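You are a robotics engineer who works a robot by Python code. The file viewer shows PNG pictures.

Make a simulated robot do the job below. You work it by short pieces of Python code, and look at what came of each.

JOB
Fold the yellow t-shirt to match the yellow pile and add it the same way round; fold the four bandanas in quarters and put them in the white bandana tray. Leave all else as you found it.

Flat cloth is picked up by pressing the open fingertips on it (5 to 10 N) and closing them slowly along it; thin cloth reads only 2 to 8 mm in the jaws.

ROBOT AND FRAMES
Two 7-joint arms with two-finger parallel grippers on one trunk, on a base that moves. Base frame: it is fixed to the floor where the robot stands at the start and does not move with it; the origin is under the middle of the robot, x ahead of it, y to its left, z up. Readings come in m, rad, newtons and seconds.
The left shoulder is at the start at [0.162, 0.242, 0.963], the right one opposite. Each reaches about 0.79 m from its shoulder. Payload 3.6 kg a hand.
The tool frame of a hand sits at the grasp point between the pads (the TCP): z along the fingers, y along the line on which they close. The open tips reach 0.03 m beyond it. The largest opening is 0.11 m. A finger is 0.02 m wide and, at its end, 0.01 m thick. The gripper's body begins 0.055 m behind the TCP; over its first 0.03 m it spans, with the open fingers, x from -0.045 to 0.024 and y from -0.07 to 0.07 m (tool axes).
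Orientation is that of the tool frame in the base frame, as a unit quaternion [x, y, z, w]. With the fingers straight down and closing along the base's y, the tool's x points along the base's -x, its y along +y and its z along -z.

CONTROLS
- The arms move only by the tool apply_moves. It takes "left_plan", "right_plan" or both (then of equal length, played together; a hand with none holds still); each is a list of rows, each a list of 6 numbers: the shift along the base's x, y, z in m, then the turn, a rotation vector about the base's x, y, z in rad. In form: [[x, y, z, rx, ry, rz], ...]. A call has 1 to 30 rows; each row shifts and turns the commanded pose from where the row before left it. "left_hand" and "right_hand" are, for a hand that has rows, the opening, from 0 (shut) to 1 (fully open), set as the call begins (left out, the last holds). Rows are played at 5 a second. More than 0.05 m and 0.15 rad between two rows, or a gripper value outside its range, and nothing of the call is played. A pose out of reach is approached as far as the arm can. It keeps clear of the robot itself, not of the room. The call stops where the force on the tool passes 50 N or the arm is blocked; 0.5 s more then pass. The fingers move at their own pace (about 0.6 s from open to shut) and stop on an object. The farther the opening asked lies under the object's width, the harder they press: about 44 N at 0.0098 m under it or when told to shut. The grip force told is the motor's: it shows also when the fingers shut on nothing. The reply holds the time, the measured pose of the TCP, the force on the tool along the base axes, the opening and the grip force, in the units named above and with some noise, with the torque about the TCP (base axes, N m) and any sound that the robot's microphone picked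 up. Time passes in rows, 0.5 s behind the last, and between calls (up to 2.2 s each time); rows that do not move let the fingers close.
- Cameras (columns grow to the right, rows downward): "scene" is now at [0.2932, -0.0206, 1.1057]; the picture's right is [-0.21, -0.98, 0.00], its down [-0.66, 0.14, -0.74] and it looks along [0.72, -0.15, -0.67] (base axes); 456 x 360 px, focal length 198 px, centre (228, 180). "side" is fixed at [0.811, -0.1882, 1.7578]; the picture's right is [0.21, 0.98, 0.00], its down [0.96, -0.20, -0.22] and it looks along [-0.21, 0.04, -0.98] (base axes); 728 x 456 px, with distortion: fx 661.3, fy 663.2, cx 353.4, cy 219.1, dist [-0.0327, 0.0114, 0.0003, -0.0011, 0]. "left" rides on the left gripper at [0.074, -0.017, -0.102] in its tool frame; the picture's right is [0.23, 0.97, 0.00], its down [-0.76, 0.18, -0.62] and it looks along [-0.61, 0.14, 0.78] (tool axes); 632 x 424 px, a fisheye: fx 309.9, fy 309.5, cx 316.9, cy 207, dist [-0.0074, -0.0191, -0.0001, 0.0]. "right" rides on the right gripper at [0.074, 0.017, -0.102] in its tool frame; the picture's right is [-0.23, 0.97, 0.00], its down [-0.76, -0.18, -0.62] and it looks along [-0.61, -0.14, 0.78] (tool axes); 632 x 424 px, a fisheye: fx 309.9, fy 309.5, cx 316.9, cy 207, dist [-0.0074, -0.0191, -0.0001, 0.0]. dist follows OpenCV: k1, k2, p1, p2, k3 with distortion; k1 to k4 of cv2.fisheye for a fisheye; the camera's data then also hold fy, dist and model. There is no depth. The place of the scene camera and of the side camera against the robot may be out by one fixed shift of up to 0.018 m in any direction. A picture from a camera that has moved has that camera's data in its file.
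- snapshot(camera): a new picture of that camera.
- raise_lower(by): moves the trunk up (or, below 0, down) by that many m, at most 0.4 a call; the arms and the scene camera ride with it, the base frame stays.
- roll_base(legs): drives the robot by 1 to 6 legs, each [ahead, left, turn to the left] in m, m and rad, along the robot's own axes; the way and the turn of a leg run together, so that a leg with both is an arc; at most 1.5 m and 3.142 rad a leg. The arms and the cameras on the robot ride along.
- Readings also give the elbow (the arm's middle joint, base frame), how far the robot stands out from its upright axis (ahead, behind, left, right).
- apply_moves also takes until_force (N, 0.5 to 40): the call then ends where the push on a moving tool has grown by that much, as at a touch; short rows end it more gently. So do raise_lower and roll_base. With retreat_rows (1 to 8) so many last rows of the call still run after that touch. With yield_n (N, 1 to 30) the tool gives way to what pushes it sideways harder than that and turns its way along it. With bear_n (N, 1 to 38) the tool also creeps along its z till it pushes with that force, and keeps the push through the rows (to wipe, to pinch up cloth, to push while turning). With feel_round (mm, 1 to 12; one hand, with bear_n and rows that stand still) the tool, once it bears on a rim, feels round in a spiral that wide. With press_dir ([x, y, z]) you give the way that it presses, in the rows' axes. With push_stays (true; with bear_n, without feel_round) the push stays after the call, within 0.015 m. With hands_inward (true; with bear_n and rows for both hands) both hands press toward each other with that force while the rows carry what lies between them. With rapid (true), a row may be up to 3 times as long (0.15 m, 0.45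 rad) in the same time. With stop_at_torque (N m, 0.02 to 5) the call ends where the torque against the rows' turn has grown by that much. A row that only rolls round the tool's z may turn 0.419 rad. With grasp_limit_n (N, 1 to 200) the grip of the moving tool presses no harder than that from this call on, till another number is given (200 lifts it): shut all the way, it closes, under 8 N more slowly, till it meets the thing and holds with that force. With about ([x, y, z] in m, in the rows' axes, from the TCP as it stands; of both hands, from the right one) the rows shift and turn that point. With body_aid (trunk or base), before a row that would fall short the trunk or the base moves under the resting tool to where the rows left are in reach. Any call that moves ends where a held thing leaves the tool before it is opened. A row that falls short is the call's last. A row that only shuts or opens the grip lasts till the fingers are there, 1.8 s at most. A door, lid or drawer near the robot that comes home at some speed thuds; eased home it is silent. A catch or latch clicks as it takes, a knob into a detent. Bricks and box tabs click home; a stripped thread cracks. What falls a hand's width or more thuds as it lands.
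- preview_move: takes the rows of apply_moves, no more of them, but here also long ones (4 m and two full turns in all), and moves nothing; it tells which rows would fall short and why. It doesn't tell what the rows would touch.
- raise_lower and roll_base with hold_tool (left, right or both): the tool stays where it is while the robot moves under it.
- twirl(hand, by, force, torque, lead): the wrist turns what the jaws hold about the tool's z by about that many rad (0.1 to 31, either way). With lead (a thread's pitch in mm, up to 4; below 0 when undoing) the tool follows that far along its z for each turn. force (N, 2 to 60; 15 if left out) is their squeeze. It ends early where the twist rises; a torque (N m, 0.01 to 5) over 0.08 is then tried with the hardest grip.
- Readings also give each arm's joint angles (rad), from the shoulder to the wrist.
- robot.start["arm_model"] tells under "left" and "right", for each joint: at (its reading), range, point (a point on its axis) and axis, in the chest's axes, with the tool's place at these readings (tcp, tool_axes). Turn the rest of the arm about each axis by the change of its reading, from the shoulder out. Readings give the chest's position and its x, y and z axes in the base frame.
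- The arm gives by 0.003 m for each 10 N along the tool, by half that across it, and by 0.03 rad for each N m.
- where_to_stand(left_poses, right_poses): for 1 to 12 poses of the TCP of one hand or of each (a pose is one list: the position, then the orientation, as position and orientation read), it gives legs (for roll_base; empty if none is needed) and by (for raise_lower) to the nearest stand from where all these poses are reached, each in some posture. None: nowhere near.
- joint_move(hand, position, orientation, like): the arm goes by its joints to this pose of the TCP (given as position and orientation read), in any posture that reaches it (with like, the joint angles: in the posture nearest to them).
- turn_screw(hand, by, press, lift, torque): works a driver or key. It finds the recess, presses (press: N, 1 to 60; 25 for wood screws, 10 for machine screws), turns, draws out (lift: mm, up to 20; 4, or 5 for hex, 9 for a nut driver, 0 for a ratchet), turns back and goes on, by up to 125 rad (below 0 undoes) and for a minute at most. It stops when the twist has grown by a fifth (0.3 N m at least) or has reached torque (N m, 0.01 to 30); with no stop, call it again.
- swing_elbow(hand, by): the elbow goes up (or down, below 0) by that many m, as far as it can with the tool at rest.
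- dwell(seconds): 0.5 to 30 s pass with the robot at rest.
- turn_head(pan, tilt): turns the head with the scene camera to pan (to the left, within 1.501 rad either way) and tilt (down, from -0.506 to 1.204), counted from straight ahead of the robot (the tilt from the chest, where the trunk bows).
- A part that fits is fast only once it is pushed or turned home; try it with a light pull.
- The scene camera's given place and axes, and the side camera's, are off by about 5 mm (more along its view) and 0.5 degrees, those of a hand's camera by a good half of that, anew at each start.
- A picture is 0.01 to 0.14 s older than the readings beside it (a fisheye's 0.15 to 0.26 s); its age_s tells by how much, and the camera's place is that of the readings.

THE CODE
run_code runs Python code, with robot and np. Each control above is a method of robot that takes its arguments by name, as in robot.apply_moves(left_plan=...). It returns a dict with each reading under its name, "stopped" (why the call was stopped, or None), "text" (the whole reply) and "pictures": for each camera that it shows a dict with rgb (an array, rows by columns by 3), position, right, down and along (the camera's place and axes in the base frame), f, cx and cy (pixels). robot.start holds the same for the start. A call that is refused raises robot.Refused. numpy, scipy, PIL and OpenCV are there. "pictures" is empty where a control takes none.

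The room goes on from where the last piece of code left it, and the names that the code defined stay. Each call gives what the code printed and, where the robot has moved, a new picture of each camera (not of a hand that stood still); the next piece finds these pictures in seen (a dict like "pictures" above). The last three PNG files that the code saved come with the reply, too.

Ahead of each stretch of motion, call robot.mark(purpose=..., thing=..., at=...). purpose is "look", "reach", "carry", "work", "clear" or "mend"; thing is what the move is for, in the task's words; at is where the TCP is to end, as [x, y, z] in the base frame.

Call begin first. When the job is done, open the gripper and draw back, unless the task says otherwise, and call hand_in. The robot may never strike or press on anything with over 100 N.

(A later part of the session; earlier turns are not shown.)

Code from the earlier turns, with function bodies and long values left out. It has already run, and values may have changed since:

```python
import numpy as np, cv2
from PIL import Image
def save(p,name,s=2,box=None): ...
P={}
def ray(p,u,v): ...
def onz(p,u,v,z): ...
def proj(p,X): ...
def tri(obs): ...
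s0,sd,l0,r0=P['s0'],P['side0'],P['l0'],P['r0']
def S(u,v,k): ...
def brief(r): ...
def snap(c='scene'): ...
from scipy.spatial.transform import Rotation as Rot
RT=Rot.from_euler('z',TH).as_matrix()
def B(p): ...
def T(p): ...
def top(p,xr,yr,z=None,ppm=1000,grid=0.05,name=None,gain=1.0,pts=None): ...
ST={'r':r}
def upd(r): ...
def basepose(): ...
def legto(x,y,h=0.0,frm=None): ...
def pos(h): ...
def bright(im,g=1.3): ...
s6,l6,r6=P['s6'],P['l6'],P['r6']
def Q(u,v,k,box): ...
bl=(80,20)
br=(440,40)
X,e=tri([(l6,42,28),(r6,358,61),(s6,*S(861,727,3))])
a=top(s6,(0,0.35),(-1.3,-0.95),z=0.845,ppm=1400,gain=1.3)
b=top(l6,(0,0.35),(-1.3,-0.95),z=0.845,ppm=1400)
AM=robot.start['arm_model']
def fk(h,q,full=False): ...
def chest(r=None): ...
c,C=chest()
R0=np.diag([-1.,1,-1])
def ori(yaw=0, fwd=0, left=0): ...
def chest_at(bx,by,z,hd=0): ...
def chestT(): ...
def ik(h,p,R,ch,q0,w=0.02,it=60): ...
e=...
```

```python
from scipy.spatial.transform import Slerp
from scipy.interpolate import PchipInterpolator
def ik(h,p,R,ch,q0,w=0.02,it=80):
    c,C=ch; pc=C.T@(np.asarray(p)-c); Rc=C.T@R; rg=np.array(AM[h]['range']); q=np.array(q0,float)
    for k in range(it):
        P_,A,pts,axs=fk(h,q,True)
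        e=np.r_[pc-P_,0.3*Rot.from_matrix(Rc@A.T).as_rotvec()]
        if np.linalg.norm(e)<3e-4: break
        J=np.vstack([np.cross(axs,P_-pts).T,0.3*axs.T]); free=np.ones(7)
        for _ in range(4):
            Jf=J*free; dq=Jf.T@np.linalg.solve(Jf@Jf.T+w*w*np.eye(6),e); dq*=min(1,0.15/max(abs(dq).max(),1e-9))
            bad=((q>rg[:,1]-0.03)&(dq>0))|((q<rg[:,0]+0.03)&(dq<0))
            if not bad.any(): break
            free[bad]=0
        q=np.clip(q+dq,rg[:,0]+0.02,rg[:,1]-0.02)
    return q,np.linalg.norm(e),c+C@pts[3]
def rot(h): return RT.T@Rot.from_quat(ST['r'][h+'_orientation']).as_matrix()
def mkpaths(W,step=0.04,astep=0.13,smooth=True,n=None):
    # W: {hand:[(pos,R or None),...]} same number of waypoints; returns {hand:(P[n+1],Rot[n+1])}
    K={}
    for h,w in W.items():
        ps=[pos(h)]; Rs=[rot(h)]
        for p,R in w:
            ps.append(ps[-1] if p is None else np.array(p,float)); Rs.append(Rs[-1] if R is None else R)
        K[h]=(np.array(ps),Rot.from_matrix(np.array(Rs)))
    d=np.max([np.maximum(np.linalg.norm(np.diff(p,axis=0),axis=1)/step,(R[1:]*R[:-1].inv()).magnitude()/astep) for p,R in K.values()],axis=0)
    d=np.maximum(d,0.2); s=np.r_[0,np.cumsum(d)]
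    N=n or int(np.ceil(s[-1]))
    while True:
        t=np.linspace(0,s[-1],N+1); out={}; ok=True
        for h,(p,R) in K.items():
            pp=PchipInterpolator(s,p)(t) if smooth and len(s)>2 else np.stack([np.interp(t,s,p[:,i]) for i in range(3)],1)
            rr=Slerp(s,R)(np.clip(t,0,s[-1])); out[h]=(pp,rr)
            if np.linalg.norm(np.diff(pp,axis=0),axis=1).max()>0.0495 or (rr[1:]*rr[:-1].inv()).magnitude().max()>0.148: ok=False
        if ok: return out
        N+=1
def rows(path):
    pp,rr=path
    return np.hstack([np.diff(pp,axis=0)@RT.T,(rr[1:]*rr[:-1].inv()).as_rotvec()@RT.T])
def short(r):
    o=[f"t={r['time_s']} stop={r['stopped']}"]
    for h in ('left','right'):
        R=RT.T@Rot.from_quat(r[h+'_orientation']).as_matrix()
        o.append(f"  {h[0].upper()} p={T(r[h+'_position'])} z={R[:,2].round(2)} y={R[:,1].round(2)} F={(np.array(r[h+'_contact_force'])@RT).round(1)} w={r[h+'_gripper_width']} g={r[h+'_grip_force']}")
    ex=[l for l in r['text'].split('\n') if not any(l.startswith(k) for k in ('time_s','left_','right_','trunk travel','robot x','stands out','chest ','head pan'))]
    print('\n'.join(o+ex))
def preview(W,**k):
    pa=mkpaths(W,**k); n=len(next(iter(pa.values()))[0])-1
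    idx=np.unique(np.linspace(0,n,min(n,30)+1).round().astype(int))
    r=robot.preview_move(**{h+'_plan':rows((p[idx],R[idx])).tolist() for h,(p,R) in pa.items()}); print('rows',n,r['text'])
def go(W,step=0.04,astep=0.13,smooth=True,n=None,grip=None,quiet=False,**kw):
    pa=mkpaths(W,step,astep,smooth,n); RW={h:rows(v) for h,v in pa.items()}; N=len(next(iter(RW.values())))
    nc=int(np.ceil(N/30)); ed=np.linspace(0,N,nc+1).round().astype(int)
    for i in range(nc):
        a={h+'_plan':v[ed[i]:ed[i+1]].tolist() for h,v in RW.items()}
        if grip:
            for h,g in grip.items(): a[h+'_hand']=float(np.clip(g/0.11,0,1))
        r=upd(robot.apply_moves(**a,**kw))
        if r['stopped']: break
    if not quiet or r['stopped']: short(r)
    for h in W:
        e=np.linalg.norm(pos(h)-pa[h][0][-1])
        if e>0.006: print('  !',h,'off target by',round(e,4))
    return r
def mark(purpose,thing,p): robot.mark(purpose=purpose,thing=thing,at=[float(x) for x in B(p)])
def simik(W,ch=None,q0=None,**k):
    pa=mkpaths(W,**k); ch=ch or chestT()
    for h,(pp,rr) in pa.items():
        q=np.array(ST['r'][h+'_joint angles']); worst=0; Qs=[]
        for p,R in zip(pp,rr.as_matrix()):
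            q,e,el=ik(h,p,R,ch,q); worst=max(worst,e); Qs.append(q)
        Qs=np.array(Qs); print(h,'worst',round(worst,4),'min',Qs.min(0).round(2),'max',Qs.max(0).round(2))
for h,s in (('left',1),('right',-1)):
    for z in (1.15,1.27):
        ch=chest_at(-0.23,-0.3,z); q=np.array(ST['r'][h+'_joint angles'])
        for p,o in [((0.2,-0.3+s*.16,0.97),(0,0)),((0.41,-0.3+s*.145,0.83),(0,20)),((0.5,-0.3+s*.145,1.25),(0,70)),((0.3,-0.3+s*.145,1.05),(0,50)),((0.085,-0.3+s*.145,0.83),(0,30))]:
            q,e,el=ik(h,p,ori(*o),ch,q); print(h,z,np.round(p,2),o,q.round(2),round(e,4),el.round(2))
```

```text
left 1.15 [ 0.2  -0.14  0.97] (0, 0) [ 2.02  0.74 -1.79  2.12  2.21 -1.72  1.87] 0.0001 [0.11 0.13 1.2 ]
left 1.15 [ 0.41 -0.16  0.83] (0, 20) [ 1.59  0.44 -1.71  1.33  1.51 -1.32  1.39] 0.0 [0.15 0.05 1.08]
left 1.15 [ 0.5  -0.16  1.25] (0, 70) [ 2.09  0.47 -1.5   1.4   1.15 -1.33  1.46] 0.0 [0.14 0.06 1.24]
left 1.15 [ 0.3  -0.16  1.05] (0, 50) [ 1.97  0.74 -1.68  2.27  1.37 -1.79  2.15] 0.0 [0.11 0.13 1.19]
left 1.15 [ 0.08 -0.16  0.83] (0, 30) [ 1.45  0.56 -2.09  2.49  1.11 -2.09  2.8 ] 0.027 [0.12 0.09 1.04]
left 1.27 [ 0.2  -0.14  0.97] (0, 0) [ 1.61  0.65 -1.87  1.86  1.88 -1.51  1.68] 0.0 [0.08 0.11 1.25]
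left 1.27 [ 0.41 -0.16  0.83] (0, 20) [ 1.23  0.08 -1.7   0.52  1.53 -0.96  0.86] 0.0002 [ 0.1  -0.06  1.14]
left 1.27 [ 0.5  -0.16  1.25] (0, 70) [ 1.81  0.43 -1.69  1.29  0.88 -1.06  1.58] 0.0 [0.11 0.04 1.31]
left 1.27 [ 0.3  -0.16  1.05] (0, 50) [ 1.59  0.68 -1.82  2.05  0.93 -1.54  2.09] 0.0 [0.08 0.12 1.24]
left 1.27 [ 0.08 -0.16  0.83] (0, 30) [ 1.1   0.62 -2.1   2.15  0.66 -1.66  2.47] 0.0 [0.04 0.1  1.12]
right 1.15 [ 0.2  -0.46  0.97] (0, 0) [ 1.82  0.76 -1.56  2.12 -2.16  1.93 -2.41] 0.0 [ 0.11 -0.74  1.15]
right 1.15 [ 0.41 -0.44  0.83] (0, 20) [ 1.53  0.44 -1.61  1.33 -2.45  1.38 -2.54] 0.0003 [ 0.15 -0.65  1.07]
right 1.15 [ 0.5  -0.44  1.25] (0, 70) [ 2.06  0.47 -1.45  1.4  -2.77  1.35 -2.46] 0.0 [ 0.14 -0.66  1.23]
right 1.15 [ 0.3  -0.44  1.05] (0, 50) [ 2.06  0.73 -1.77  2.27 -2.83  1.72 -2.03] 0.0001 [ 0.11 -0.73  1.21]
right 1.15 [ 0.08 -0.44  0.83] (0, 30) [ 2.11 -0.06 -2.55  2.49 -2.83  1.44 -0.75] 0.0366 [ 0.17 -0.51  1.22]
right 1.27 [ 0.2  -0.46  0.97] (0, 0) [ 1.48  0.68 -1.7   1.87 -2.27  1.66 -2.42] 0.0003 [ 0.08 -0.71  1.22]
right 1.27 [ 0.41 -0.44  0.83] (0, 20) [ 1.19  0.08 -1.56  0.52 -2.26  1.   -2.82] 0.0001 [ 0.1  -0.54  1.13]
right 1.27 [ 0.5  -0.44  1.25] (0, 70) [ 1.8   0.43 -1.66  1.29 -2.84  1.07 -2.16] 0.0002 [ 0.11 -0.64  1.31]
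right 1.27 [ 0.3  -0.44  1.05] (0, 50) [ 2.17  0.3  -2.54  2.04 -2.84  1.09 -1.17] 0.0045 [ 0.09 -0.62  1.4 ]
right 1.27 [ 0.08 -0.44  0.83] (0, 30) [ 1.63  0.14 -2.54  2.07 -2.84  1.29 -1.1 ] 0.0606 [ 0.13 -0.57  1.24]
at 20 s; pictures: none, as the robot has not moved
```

```python
mark('reach','yellow t-shirt',[0.22,-0.15,0.97])
r=upd(robot.roll_base(legs=[legto(-0.235,-0.305)])); short(r); print(basepose())
r=upd(robot.raise_lower(by=-0.07,hold_tool='both')); brief(r)
P['s7']=snap(); P['side7']=snap('side')
top(P['s7'],(-0.1,0.7),(-0.9,0.2),ppm=1100,name='a.png',gain=1.3,z=0.805)
```

```text
t=24.9 stop=None
  L p=[ 0.2306 -0.1609  0.9728] z=[ 0.01 -0.   -1.  ] y=[ 0.  1. -0.] F=[-0.   0.3 -0.1] w=0.1099 g=0.1
  R p=[ 0.1846 -0.541   0.9738] z=[ 0.01 -0.   -1.  ] y=[ 0.02  1.   -0.  ] F=[ 0.1  0.1 -0.1] w=0.1099 g=0.0
[-0.2299 -0.3135 -0.0177]
t=26.7 stopped=None
left: p=[0.6848 0.0738 0.9728] q=[-0.13   0.992 -0.001  0.003] F=[0.2, -0.1, -0.1] w=0.1099 g=0.0 el=[0.4961, 0.2872, 1.2189]
right: p=[ 0.7388 -0.3052  0.9741] q=[-0.124  0.992  0.     0.004] F=[0.0, 0.0, -0.3] w=0.1099 g=0.0 el=[0.6649, -0.5849, 1.1901]
base=[0.279, -0.1941, 0.245] chest=[0.326, -0.1831, 1.2017] cx=[0.961, 0.2415, -0.1349] head=[0.002, 0.852] out=[0.51, 0.3, 0.48, 0.54]
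at 27 s; pictures: scene, right, left, side, a.png
```

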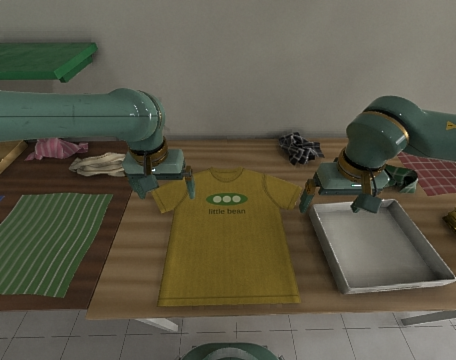

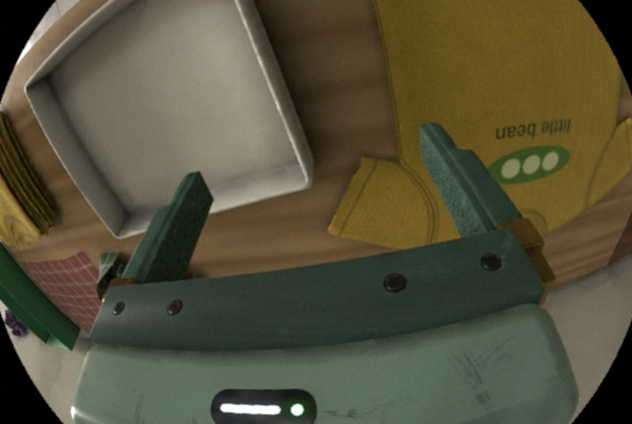

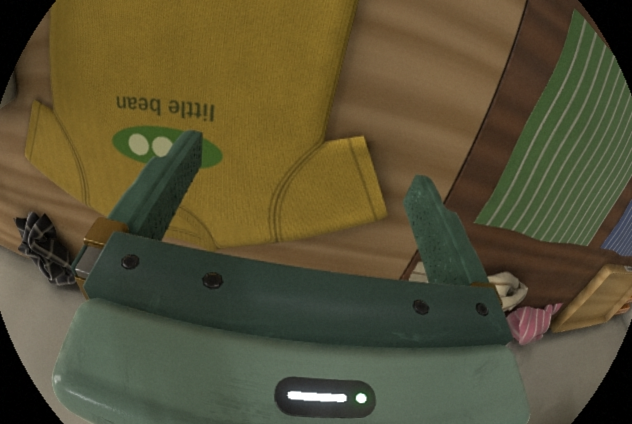

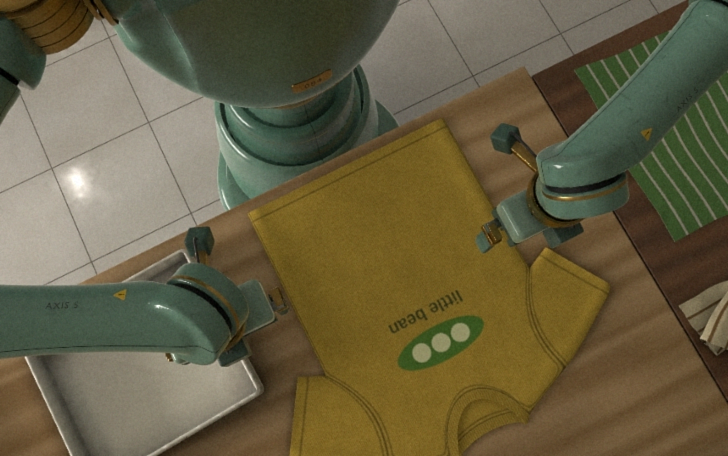

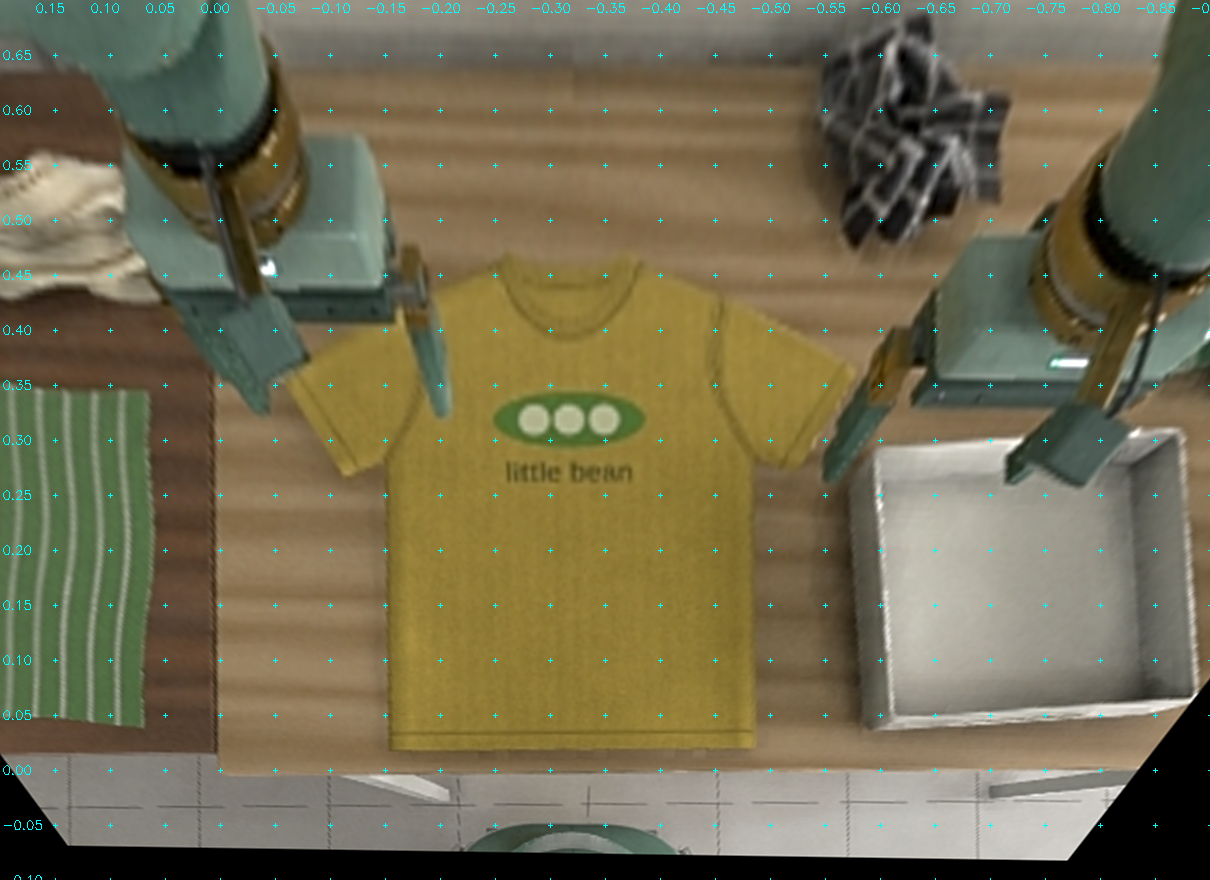

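```python
P['l7']=snap('left'); P['r7']=snap('right')
a=top(P['l7'],(0.1,0.55),(-0.62,-0.02),ppm=1200,z=0.803)
b=top(P['r7'],(0.1,0.55),(-0.62,-0.02),ppm=1200,z=0.803)
Image.fromarray(np.hstack([a,b])).save('a.png')
for ul,ur in [((139,145),(551,160)),((162,148),(532,164))]:
    pass
# left picture: dots from picture-left = robot-right ; right picture the same
X,e=tri([(P['l7'],139,145),(P['r7'],512,168)]); print(T(X),e)
X,e=tri([(P['l7'],162,148),(P['r7'],532,164)]); print(T(X),e)
```

```text
[ 0.3253 -0.3374  0.8056] [0.0023, 0.0023]
[ 0.3239 -0.3075  0.8071] [0.0022, 0.0022]
at 27 s; pictures: a.png
```

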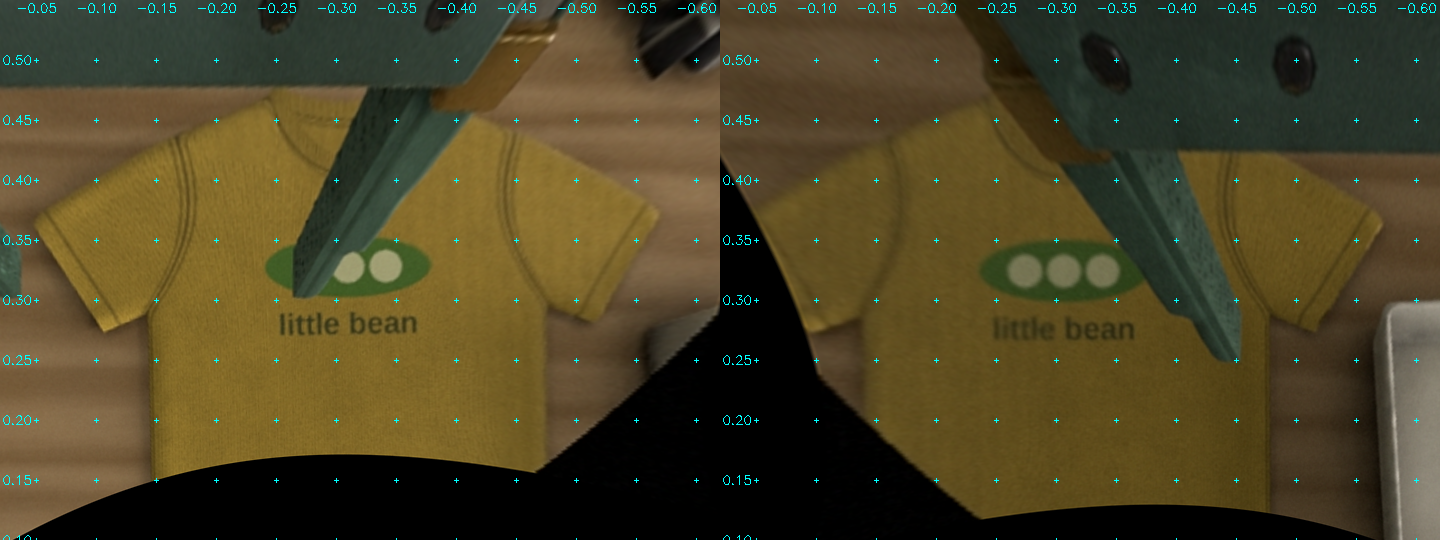

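```python
OFF={'side':RT@np.array([0.012,0.011,0]),'scene':RT@np.array([0.005,0.008,0])}
def snap(c='scene'):
    p=dict(robot.snapshot(camera=c)['pictures'][c])
    if c in OFF: p['position']=np.array(p['position'])+OFF[c]
    return p
def quatB(R): return Rot.from_matrix(RT@R).as_quat().tolist()
tp=[0.30,-0.47,0.98]; tR=ori(0,10)
like,e,el=ik('right',tp,tR,chestT(),ST['r']['left_joint angles']); print(like,e,el)
mark('reach','yellow t-shirt',tp)
r=upd(robot.joint_move(hand='right',position=B(tp).tolist(),orientation=quatB(tR),like=like.tolist())); short(r); print(r['right_joint angles'],r['left_joint angles'])
```

```text
[ 1.7706  0.577  -1.7608  1.6842  1.9206 -1.5886  1.5851] 7.2484724203894705e-06 [ 0.1079 -0.7076  1.2117]
t=31.6 stop=None
  L p=[ 0.2314 -0.1601  0.9725] z=[ 0. -0. -1.] y=[ 0.  1. -0.] F=[ 0.2 -0.1  0. ] w=0.1099 g=0.1
  R p=[ 0.3007 -0.4696  0.9795] z=[ 0.17  0.   -0.98] y=[0. 1. 0.] F=[0.  0.1 0.2] w=0.1099 g=0.1
[1.775, 0.579, -1.758, 1.689, 1.925, -1.592, 1.59] [1.815, 0.677, -1.817, 1.892, 2.084, -1.642, 1.709]
at 32 s; pictures: scene, right, side
```

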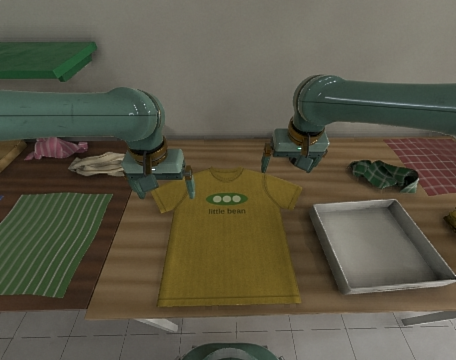

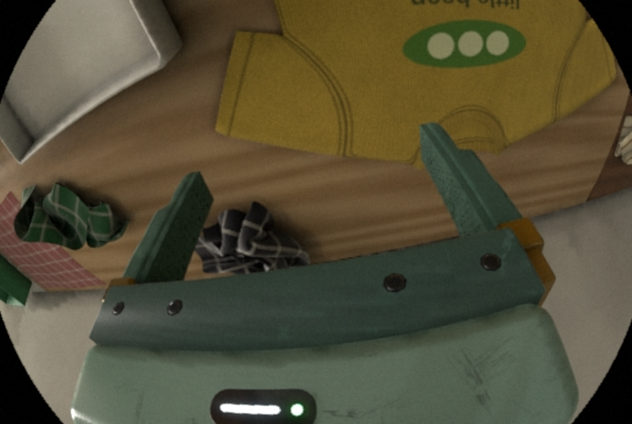

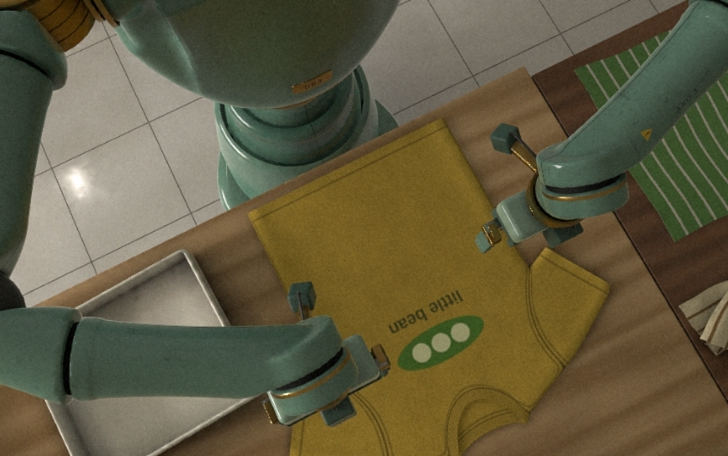

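```python
mark('reach','yellow t-shirt',[0.412,-0.165,0.83])
Rg=ori(0,20)
W={'left':[([0.39,-0.163,0.90],Rg),([0.412,-0.163,0.847],Rg)],'right':[([0.40,-0.455,0.90],Rg),([0.413,-0.455,0.847],Rg)]}
preview(W)
r=go(W,step=0.03,grip={'left':0.045,'right':0.045})
def press(hs,f=7,n=6,d=(0,0,-1),**kw):
    r=upd(robot.apply_moves(**{h+'_plan':[[0]*6]*n for h in hs},bear_n=f,press_dir=[float(x) for x in RT@np.array(d,float)],**kw)); short(r); return r
r=press(['left','right'],7,8)
```

```text
rows 6 every row is in reach
t=33.8 stop=None
  L p=[ 0.4115 -0.163   0.8477] z=[ 0.34  0.   -0.94] y=[-0.  1.  0.] F=[ 0.1  0.2 -0.3] w=0.0452 g=0.1
  R p=[ 0.4124 -0.4553  0.8469] z=[ 0.34  0.   -0.94] y=[-0.  1.  0.] F=[-0.3 -0.   0.2] w=0.0452 g=0.2
left joints allow a turn about the tool's z of: [4.189, -1.745]
right joints allow a turn about the tool's z of: [1.745, -4.189]
t=35.6 stop=None
  L p=[ 0.4117 -0.163   0.8375] z=[ 0.34  0.   -0.94] y=[-0.  1.  0.] F=[0.6 0.8 6.9] w=0.0452 g=0.1
  R p=[ 0.4127 -0.4552  0.839 ] z=[ 0.35  0.   -0.94] y=[-0.  1.  0.] F=[ 0.9 -0.   6.7] w=0.0452 g=0.1
left joints allow a turn about the tool's z of: [4.189, -1.745]
right joints allow a turn about the tool's z of: [1.745, -4.189]
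at 36 s; pictures: scene, right, left, side
```

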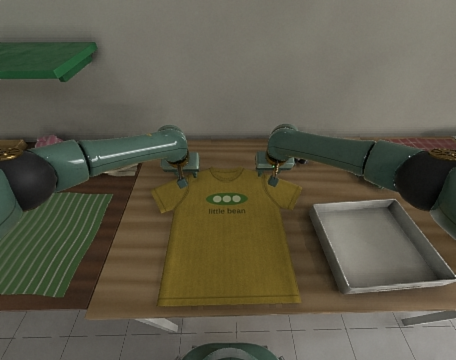

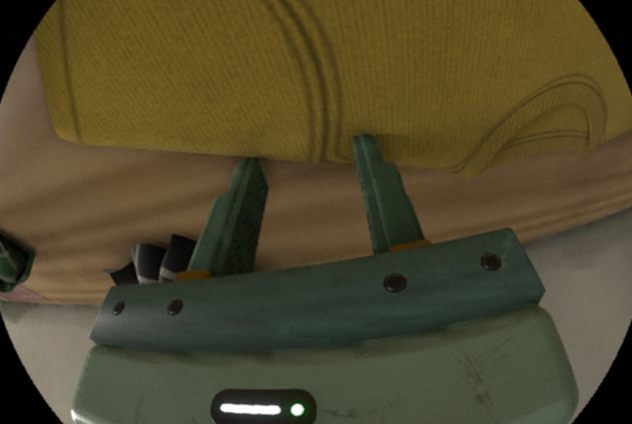

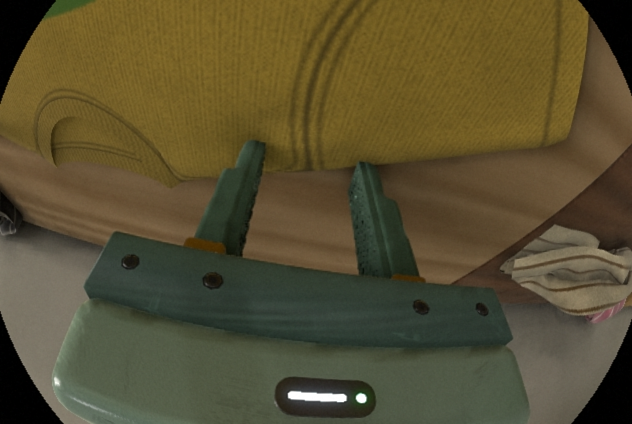

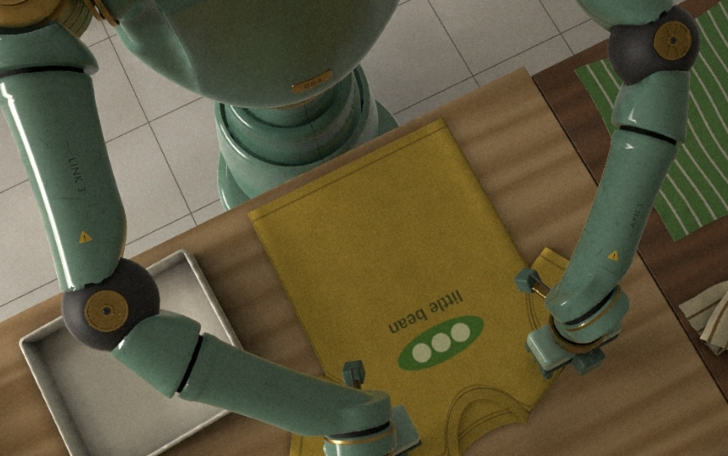

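```python
def tips(h,w=None):
    w=ST['r'][h+'_gripper_width'] if w is None else w; R=rot(h); p=pos(h)
    return np.array([p+R@np.array([x,s*(w/2+t),0.03]) for s in (1,-1) for t in (0,0.01) for x in (-0.01,0.01)])
L=snap('left'); R_=snap('right')
a=top(L,(0.33,0.5),(-0.28,-0.05),ppm=3000,z=0.809,grid=0.02,pts=tips('left'),gain=1.4)
b=top(R_,(0.33,0.5),(-0.57,-0.34),ppm=3000,z=0.809,grid=0.02,pts=tips('right'),gain=1.4)
Image.fromarray(np.hstack([a,b])).save('a.png')
print(tips('left'))
```

```text
[[ 0.4313 -0.1403  0.8128]
 [ 0.4126 -0.1403  0.8059]
 [ 0.4313 -0.1303  0.8128]
 [ 0.4125 -0.1303  0.806 ]
 [ 0.4315 -0.1855  0.8127]
 [ 0.4127 -0.1855  0.8058]
 [ 0.4315 -0.1955  0.8127]
 [ 0.4127 -0.1955  0.8058]]
at 36 s; pictures: a.png
```

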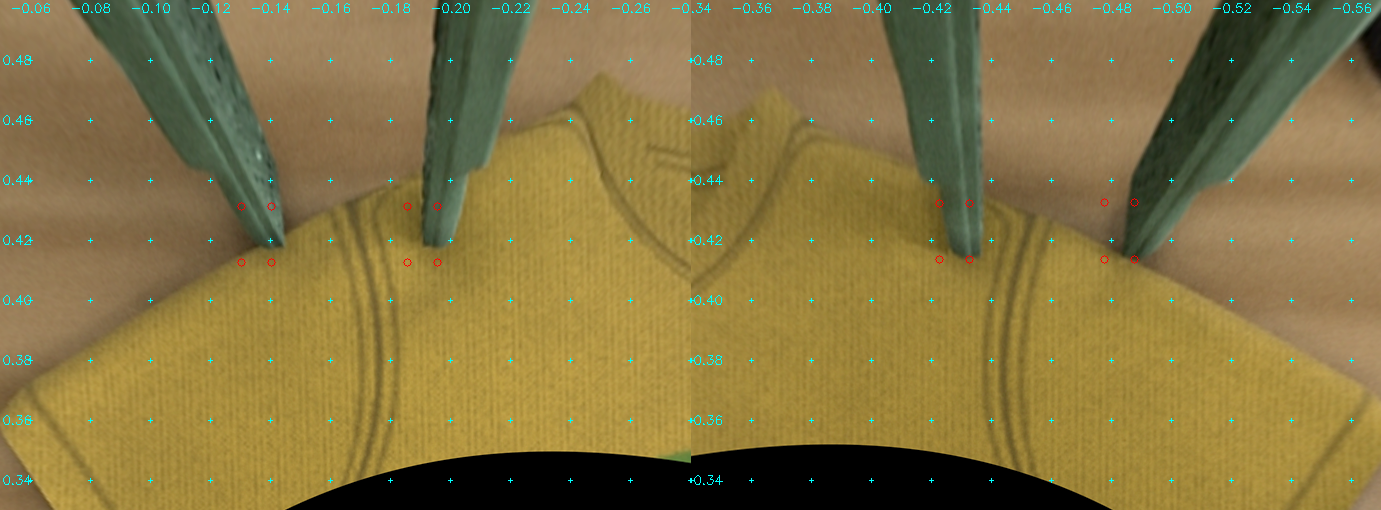

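```python
mark('reach','yellow t-shirt',[0.395,-0.163,0.838])
W={h:[(pos(h)+[-0.003,0,0.011],Rg),(pos(h)+[-0.017,0,0.008],Rg)] for h in ('left','right')}
go(W,n=2,quiet=True)
r=press(['left','right'],7,6)
def rw(d): return [*(RT@np.array(d,float)).tolist(),0,0,0]
r=upd(robot.apply_moves(left_plan=[rw([0,-0.003,0])]*5+[[0]*6]*2,right_plan=[rw([0,0.003,0])]*5+[[0]*6]*2,left_hand=0,right_hand=0,bear_n=7,press_dir=[0,0,-1],grasp_limit_n=40)); short(r)
```

```text
t=38.4 stop=None
  L p=[ 0.3943 -0.1631  0.8376] z=[ 0.34  0.   -0.94] y=[-0.  1.  0.] F=[-0.8  0.9  7.6] w=0.0452 g=0.0
  R p=[ 0.3955 -0.4553  0.8391] z=[ 0.34 -0.01 -0.94] y=[-0.    1.   -0.01] F=[ 1.2 -0.   6.6] w=0.0452 g=0.1
left joints allow a turn about the tool's z of: [4.189, -1.745]
right joints allow a turn about the tool's z of: [1.745, -4.189]
t=40.3 stop=None
  L p=[ 0.3938 -0.1783  0.8376] z=[ 0.35  0.   -0.94] y=[-0.  1.  0.] F=[0.8 1.7 6.1] w=0.0038 g=16.8
  R p=[ 0.3958 -0.4405  0.839 ] z=[ 0.34 -0.   -0.94] y=[-0.  1. -0.] F=[-0.9 -1.7  8.3] w=0.0032 g=44.1
left joints allow a turn about the tool's z of: [4.189, -1.745]
right joints allow a turn about the tool's z of: [1.745, -4.189]
at 40 s; pictures: scene, right, left, side
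```

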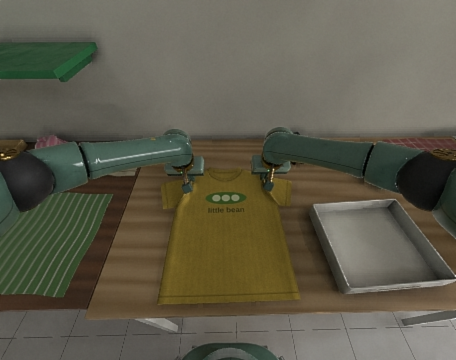

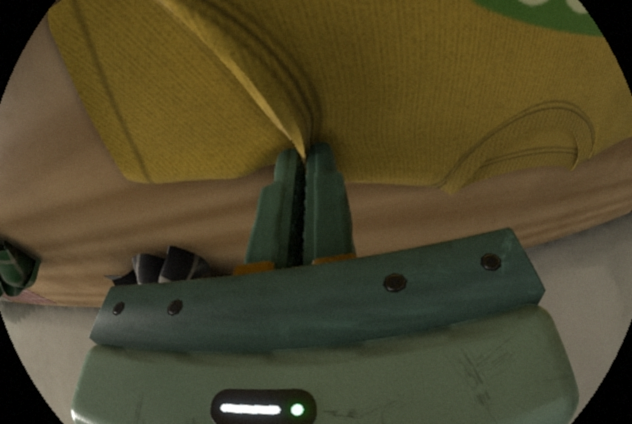

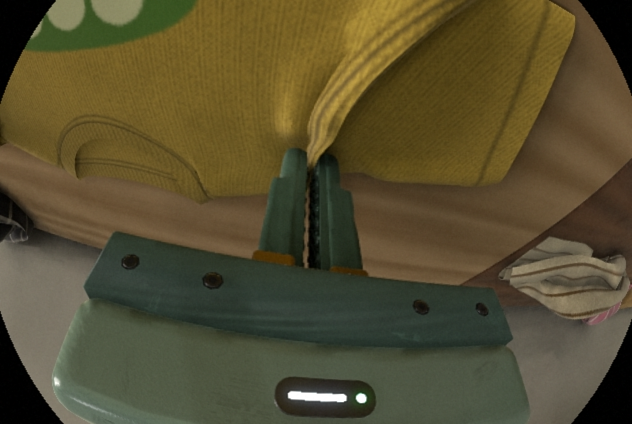

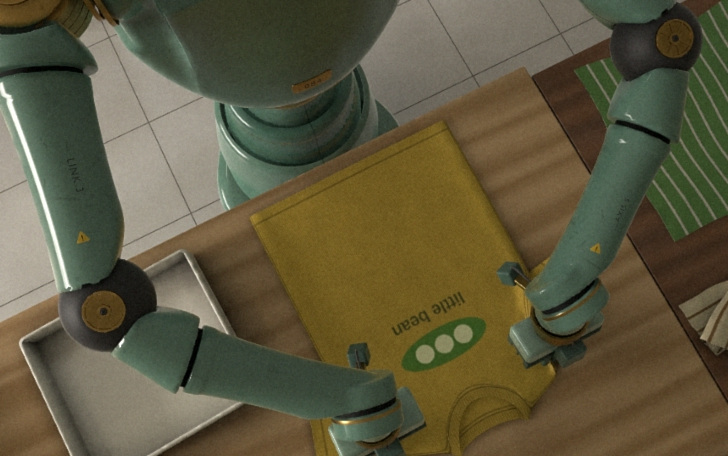

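```python
print('shelf',[T(tri([(P['s4'],*S(*a,3)),(P['s7'],*b)])[0]) for a,b in [((411,397),(96,43)),((391,462),(68,76))]])
yc=-0.278; hw=0.129
W={h:[([0.40,-0.309+s*hw,0.90],ori(0,25)),([0.45,yc-0.01+s*hw,1.08],ori(0,48)),([0.485,yc+s*hw,1.215],ori(0,65))] for h,s in (('left',1),('right',-1))}
preview(W)
mark('work','yellow t-shirt',W['left'][-1][0])
r=go(W,step=0.025)
save(bright(snap()['rgb']),'a.png',3,(100,0,356,260))
```

```text
shelf [array([0.6484, 0.0736, 1.1588]), array([0.4726, 0.0843, 1.1305])]
rows 10 every row is in reach
t=44.0 stop=None
  L p=[ 0.4862 -0.1491  1.211 ] z=[ 0.9  -0.01 -0.43] y=[0.01 1.   0.  ] F=[-0.4  0.6 -0.9] w=0.0038 g=16.6
  R p=[ 0.4847 -0.4061  1.2112] z=[ 0.91  0.01 -0.42] y=[-0.01  1.    0.  ] F=[-0.4 -0.1 -0.2] w=0.0032 g=44.1
left joints allow a turn about the tool's z of: [4.712, -2.618]
right joints allow a turn about the tool's z of: [2.443, -4.712]
at 45 s; pictures: scene, right, left, side, a.png
```

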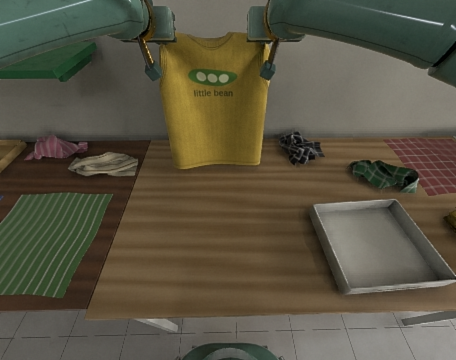

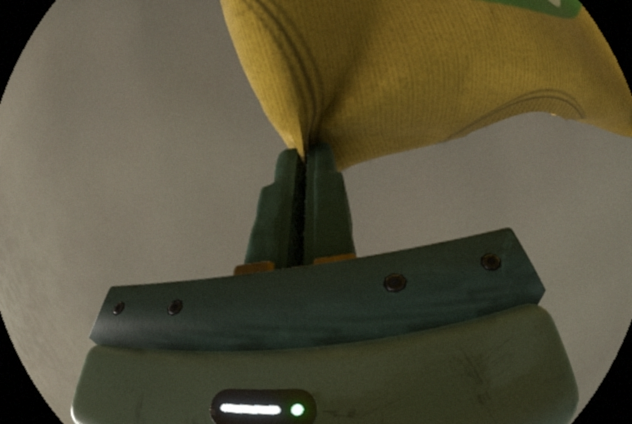

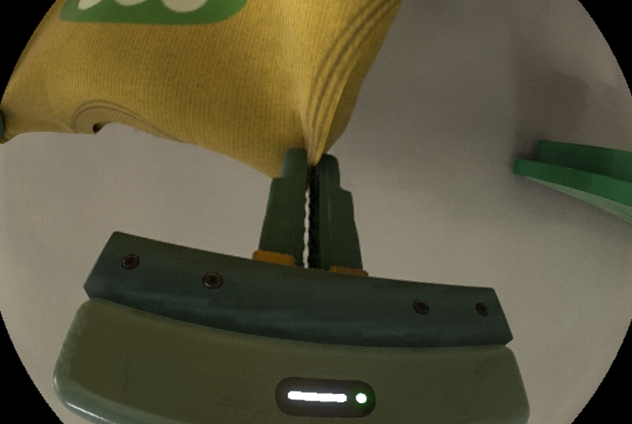

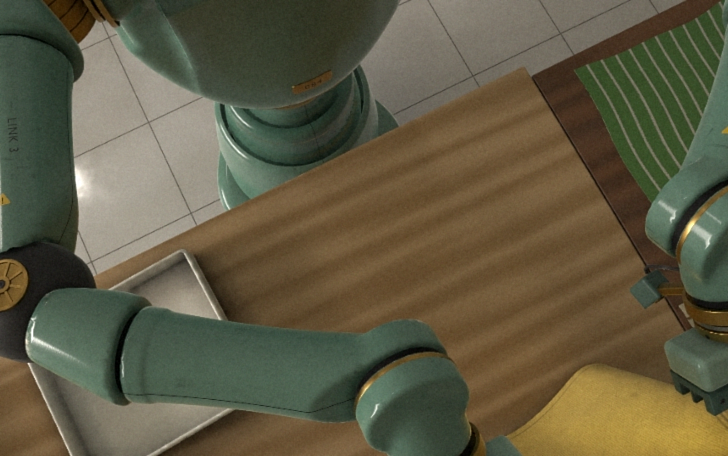

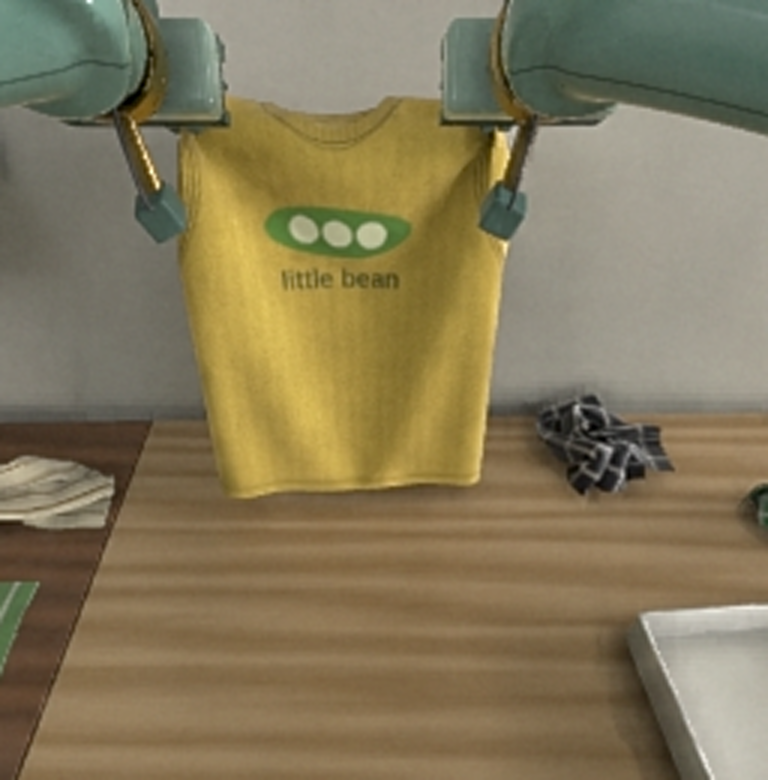

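```python
p=snap()
def onx(p,u,v,x):
    o,d=ray(p,u,v); o=T(o); d=d@RT; return o+d*(x-o[0])/d[0]
for u,v in [(230,497),(350,490),(480,484)]:
    q=Q(u,v,3,(100,0)); print(T(onz(p,*q,0.806)),onx(p,*q,0.51))
print(onx(p,*Q(337,233,3,(100,0)),0.51))
W={h:[([0.465,yc+s*hw,1.17],ori(0,62)),([0.34,yc+s*hw,1.06],ori(0,52)),([0.20,yc+s*hw,0.925],ori(0,38)),([0.09,yc+s*hw,0.85],ori(0,25))] for h,s in (('left',1),('right',-1))}
preview(W); simik(W)
```

```text
[ 0.4807 -0.1201  0.806 ] [ 0.51   -0.1099  0.7773]
[ 0.4911 -0.272   0.806 ] [ 0.51   -0.2707  0.7879]
[ 0.4998 -0.44    0.806 ] [ 0.51   -0.4424  0.7964]
[ 0.51   -0.2732  1.1125]
rows 14 every row is in reach
left worst 0.0 min [ 1.3   0.56 -1.99  1.45  0.98 -1.83  1.47] max [ 1.9   0.82 -1.56  2.47  1.11 -1.24  2.45]
right worst 0.0 min [ 1.37  0.32 -2.    1.32  1.09 -1.93  1.56] max [ 1.91  0.52 -1.58  2.34  1.18 -1.29  2.66]
at 47 s; pictures: scene, side
```

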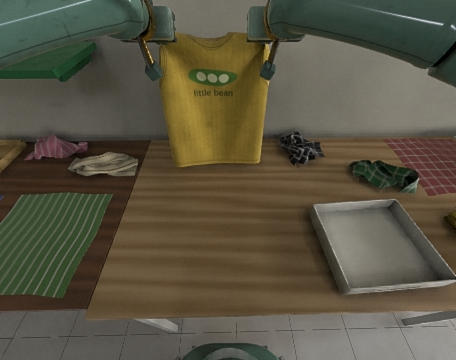

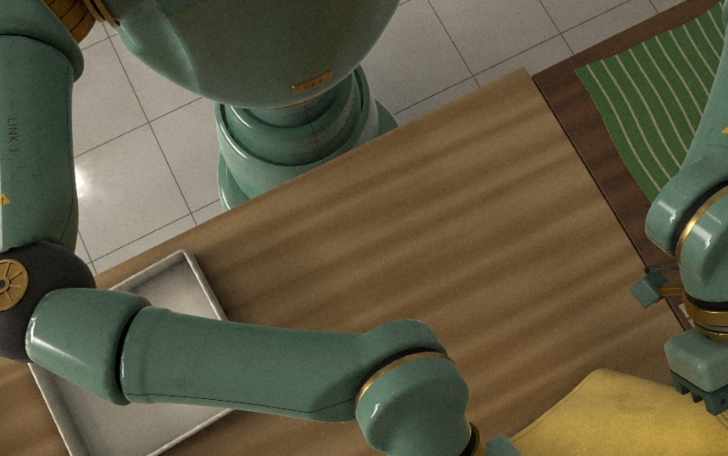

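```python
W={h:[([0.44,yc+s*hw,1.187],ori(0,62)),([0.30,yc+s*hw,1.06],ori(0,52)),([0.17,yc+s*hw,0.925],ori(0,38)),([0.09,yc+s*hw,0.852],ori(0,28))] for h,s in (('left',1),('right',-1))}
mark('work','yellow t-shirt',W['left'][-1][0])
r=go(W,step=0.022)
top(snap('side'),(-0.05,0.6),(-0.65,0.05),ppm=1400,name='a.png',gain=1.3,z=0.808)
```

```text
t=52.3 stop=None
  L p=[ 0.0886 -0.15    0.8526] z=[ 0.47  0.01 -0.88] y=[-0.  1.  0.] F=[ 0.7  0.1 -0.3] w=0.0038 g=16.7
  R p=[ 0.0897 -0.408   0.8517] z=[ 0.46  0.   -0.89] y=[0. 1. 0.] F=[-0.1  0.   0.2] w=0.0032 g=43.6
left joints allow a turn about the tool's z of: [5.934, -2.094]
right joints allow a turn about the tool's z of: [1.745, -6.109]
at 52 s; pictures: scene, right, left, side, a.png
```

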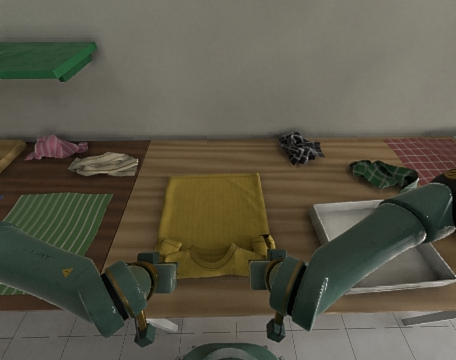

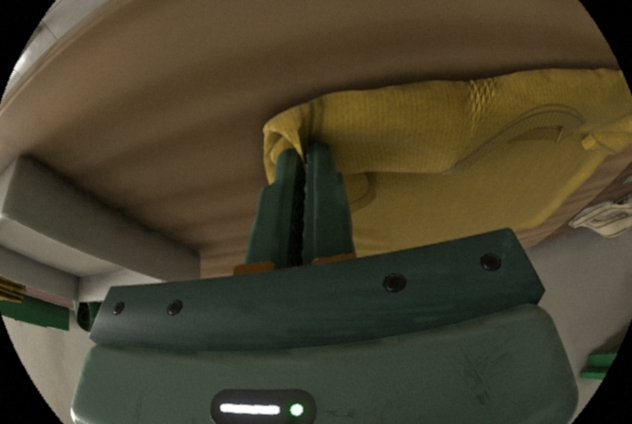

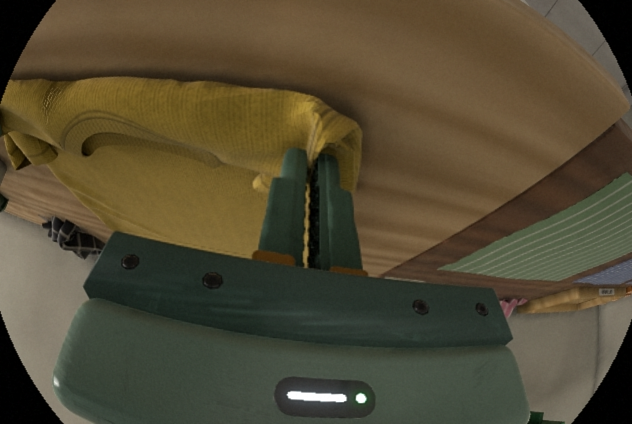

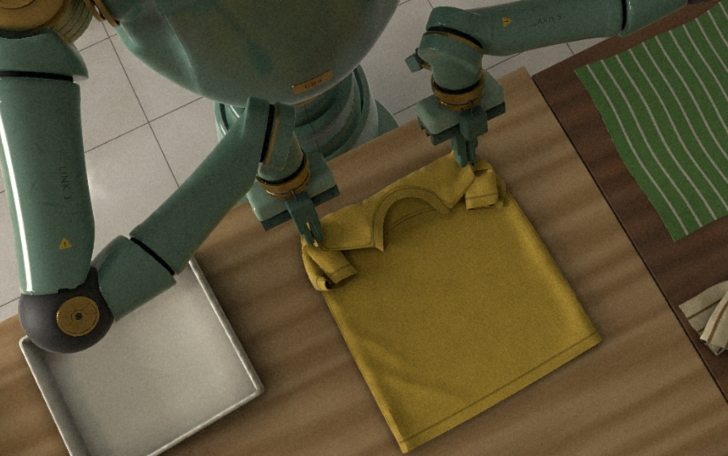

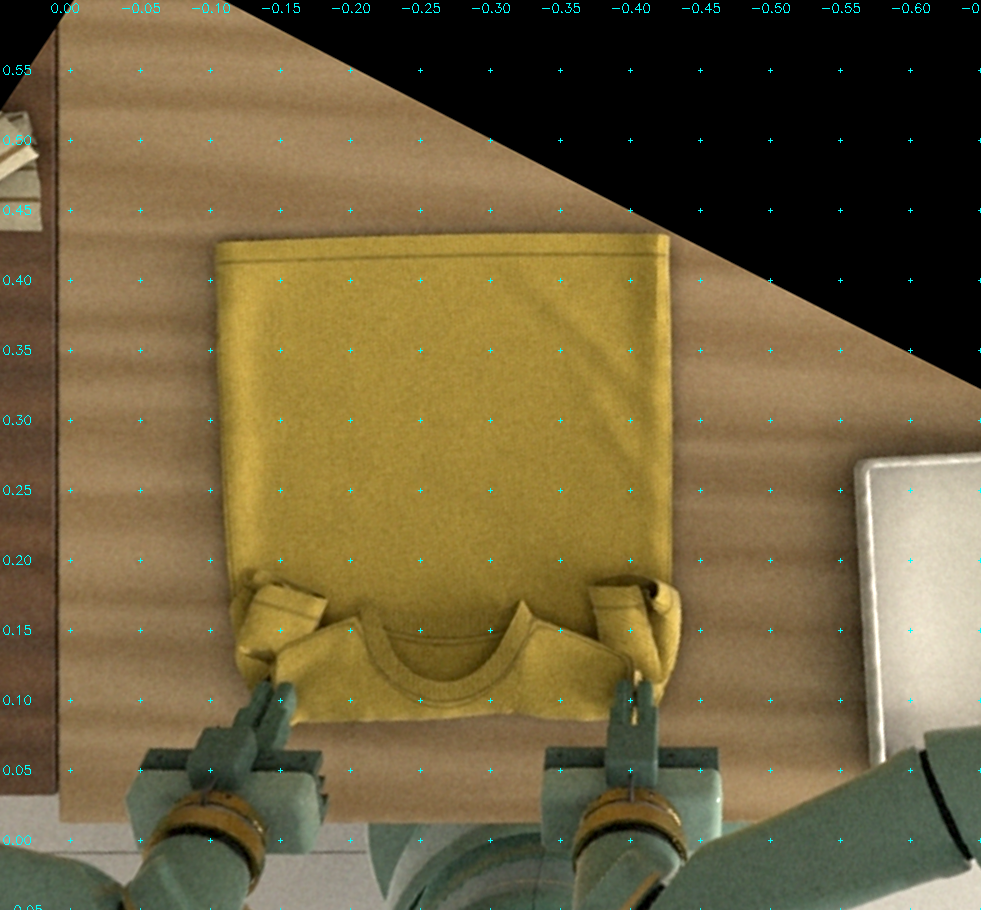

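```python
print('leg behind',T(onz(snap('side'),62,35,0)))
def tcp_from_tip(t,R): return np.array(t,float)-0.03*R[:,2]
W={}
for h,s in (('left',1),('right',-1)):
    y=yc+s*hw
    W[h]=[(tcp_from_tip([0.085,y,0.86],ori(0,60)),ori(0,60)),(tcp_from_tip([0.068,y,0.858],ori(0,90)),ori(0,90)),(tcp_from_tip([0.062,y,0.85],ori(0,108)),ori(0,108))]
for bx in (-0.40,-0.45,-0.5):
    print(bx); simik(W,ch=chest_at(bx,-0.313,1.2))
print(robot.where_to_stand(left_poses=[[*B(p),*quatB(R)] for p,R in W['left']],right_poses=[[*B(p),*quatB(R)] for p,R in W['right']])['text'])
print(ST['r']['left_joint angles'],ST['r']['right_joint angles'],ST['r']['left_elbow'],ST['r']['right_elbow'])
for p,R in W['left']: print(p,p+R@np.array([0.074,-0.017,-0.102]))
```

```text
leg behind [-0.9263 -0.7669  0.    ]
-0.4
left worst 0.0001 min [ 0.85  0.55 -2.04  1.61 -0.45 -2.24  1.97] max [ 1.48  0.75 -1.88  2.2   1.08 -1.41  2.98]
right worst 0.0002 min [ 0.88  0.34 -2.15  1.52 -0.28 -2.38  2.1 ] max [ 1.51  0.49 -1.9   2.11  1.15 -1.47  2.98]
-0.45
left worst 0.0003 min [ 0.89  0.52 -1.96  1.5  -0.5  -2.06  1.81] max [ 1.5   0.72 -1.85  2.05  1.13 -1.3   2.94]
right worst 0.0002 min [ 0.96  0.3  -2.08  1.41 -0.27 -2.21  1.92] max [ 1.52  0.48 -1.87  1.96  1.19 -1.35  2.98]
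-0.5
left worst 0.0002 min [ 0.92  0.47 -1.88  1.35 -0.57 -1.88  1.63] max [ 1.51  0.68 -1.83  1.89  1.2  -1.2   2.91]
right worst 0.0002 min [ 1.    0.26 -2.01  1.25 -0.32 -2.03  1.72] max [ 1.52  0.45 -1.84  1.8   1.24 -1.25  2.97]
legs: [[-0.075, 0.0, 0.0]]
by: 0.0
[1.293, 0.782, -2.014, 2.489, 0.946, -1.895, 2.515] [1.388, 0.431, -2.044, 2.353, 1.145, -1.965, 2.721] [0.4448, 0.303, 1.0892] [0.697, -0.4487, 1.0921]
[ 0.059 -0.149  0.875] [-0.0663 -0.166   0.8619]
[ 0.038 -0.149  0.858] [-0.064 -0.166  0.784]
[ 0.0335 -0.149   0.8407] [-0.0407 -0.166   0.7388]
at 52 s; pictures: scene, side
```

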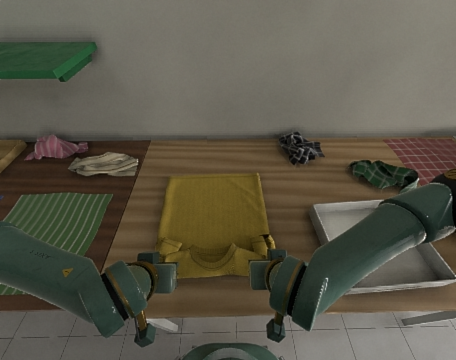

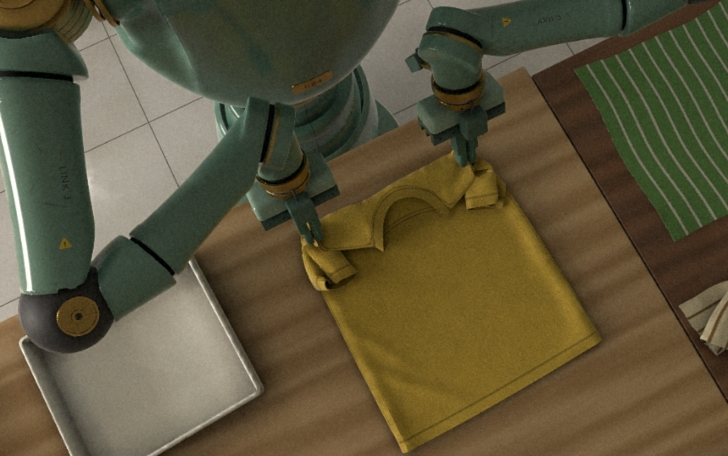

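```python
mark('work','yellow t-shirt',[0.04,-0.149,0.84])
r=upd(robot.roll_base(legs=[legto(-0.44,-0.29)],hold_tool='both')); short(r); print(basepose())
W={}
for h,s in (('left',1),('right',-1)):
    y=yc+s*(hw+0.002)
    W[h]=[(tcp_from_tip([0.088,y,0.852],ori(0,60)),ori(0,60)),(tcp_from_tip([0.074,y,0.856],ori(0,90)),ori(0,90)),(tcp_from_tip([0.066,y,0.85],ori(0,108)),ori(0,108))]
preview(W)
```

```text
t=57.2 stop=None
  L p=[ 0.09   -0.1504  0.8518] z=[ 0.47  0.   -0.88] y=[0. 1. 0.] F=[ 0.2  0.4 -0.2] w=0.0038 g=16.3
  R p=[ 0.0898 -0.4093  0.8515] z=[ 0.47 -0.01 -0.89] y=[ 0.01  1.   -0.  ] F=[-0.5  0.2  0.4] w=0.0032 g=43.7
[-0.4403 -0.2893 -0.0037]
rows 11 every row is in reach
at 57 s; pictures: scene, side
```

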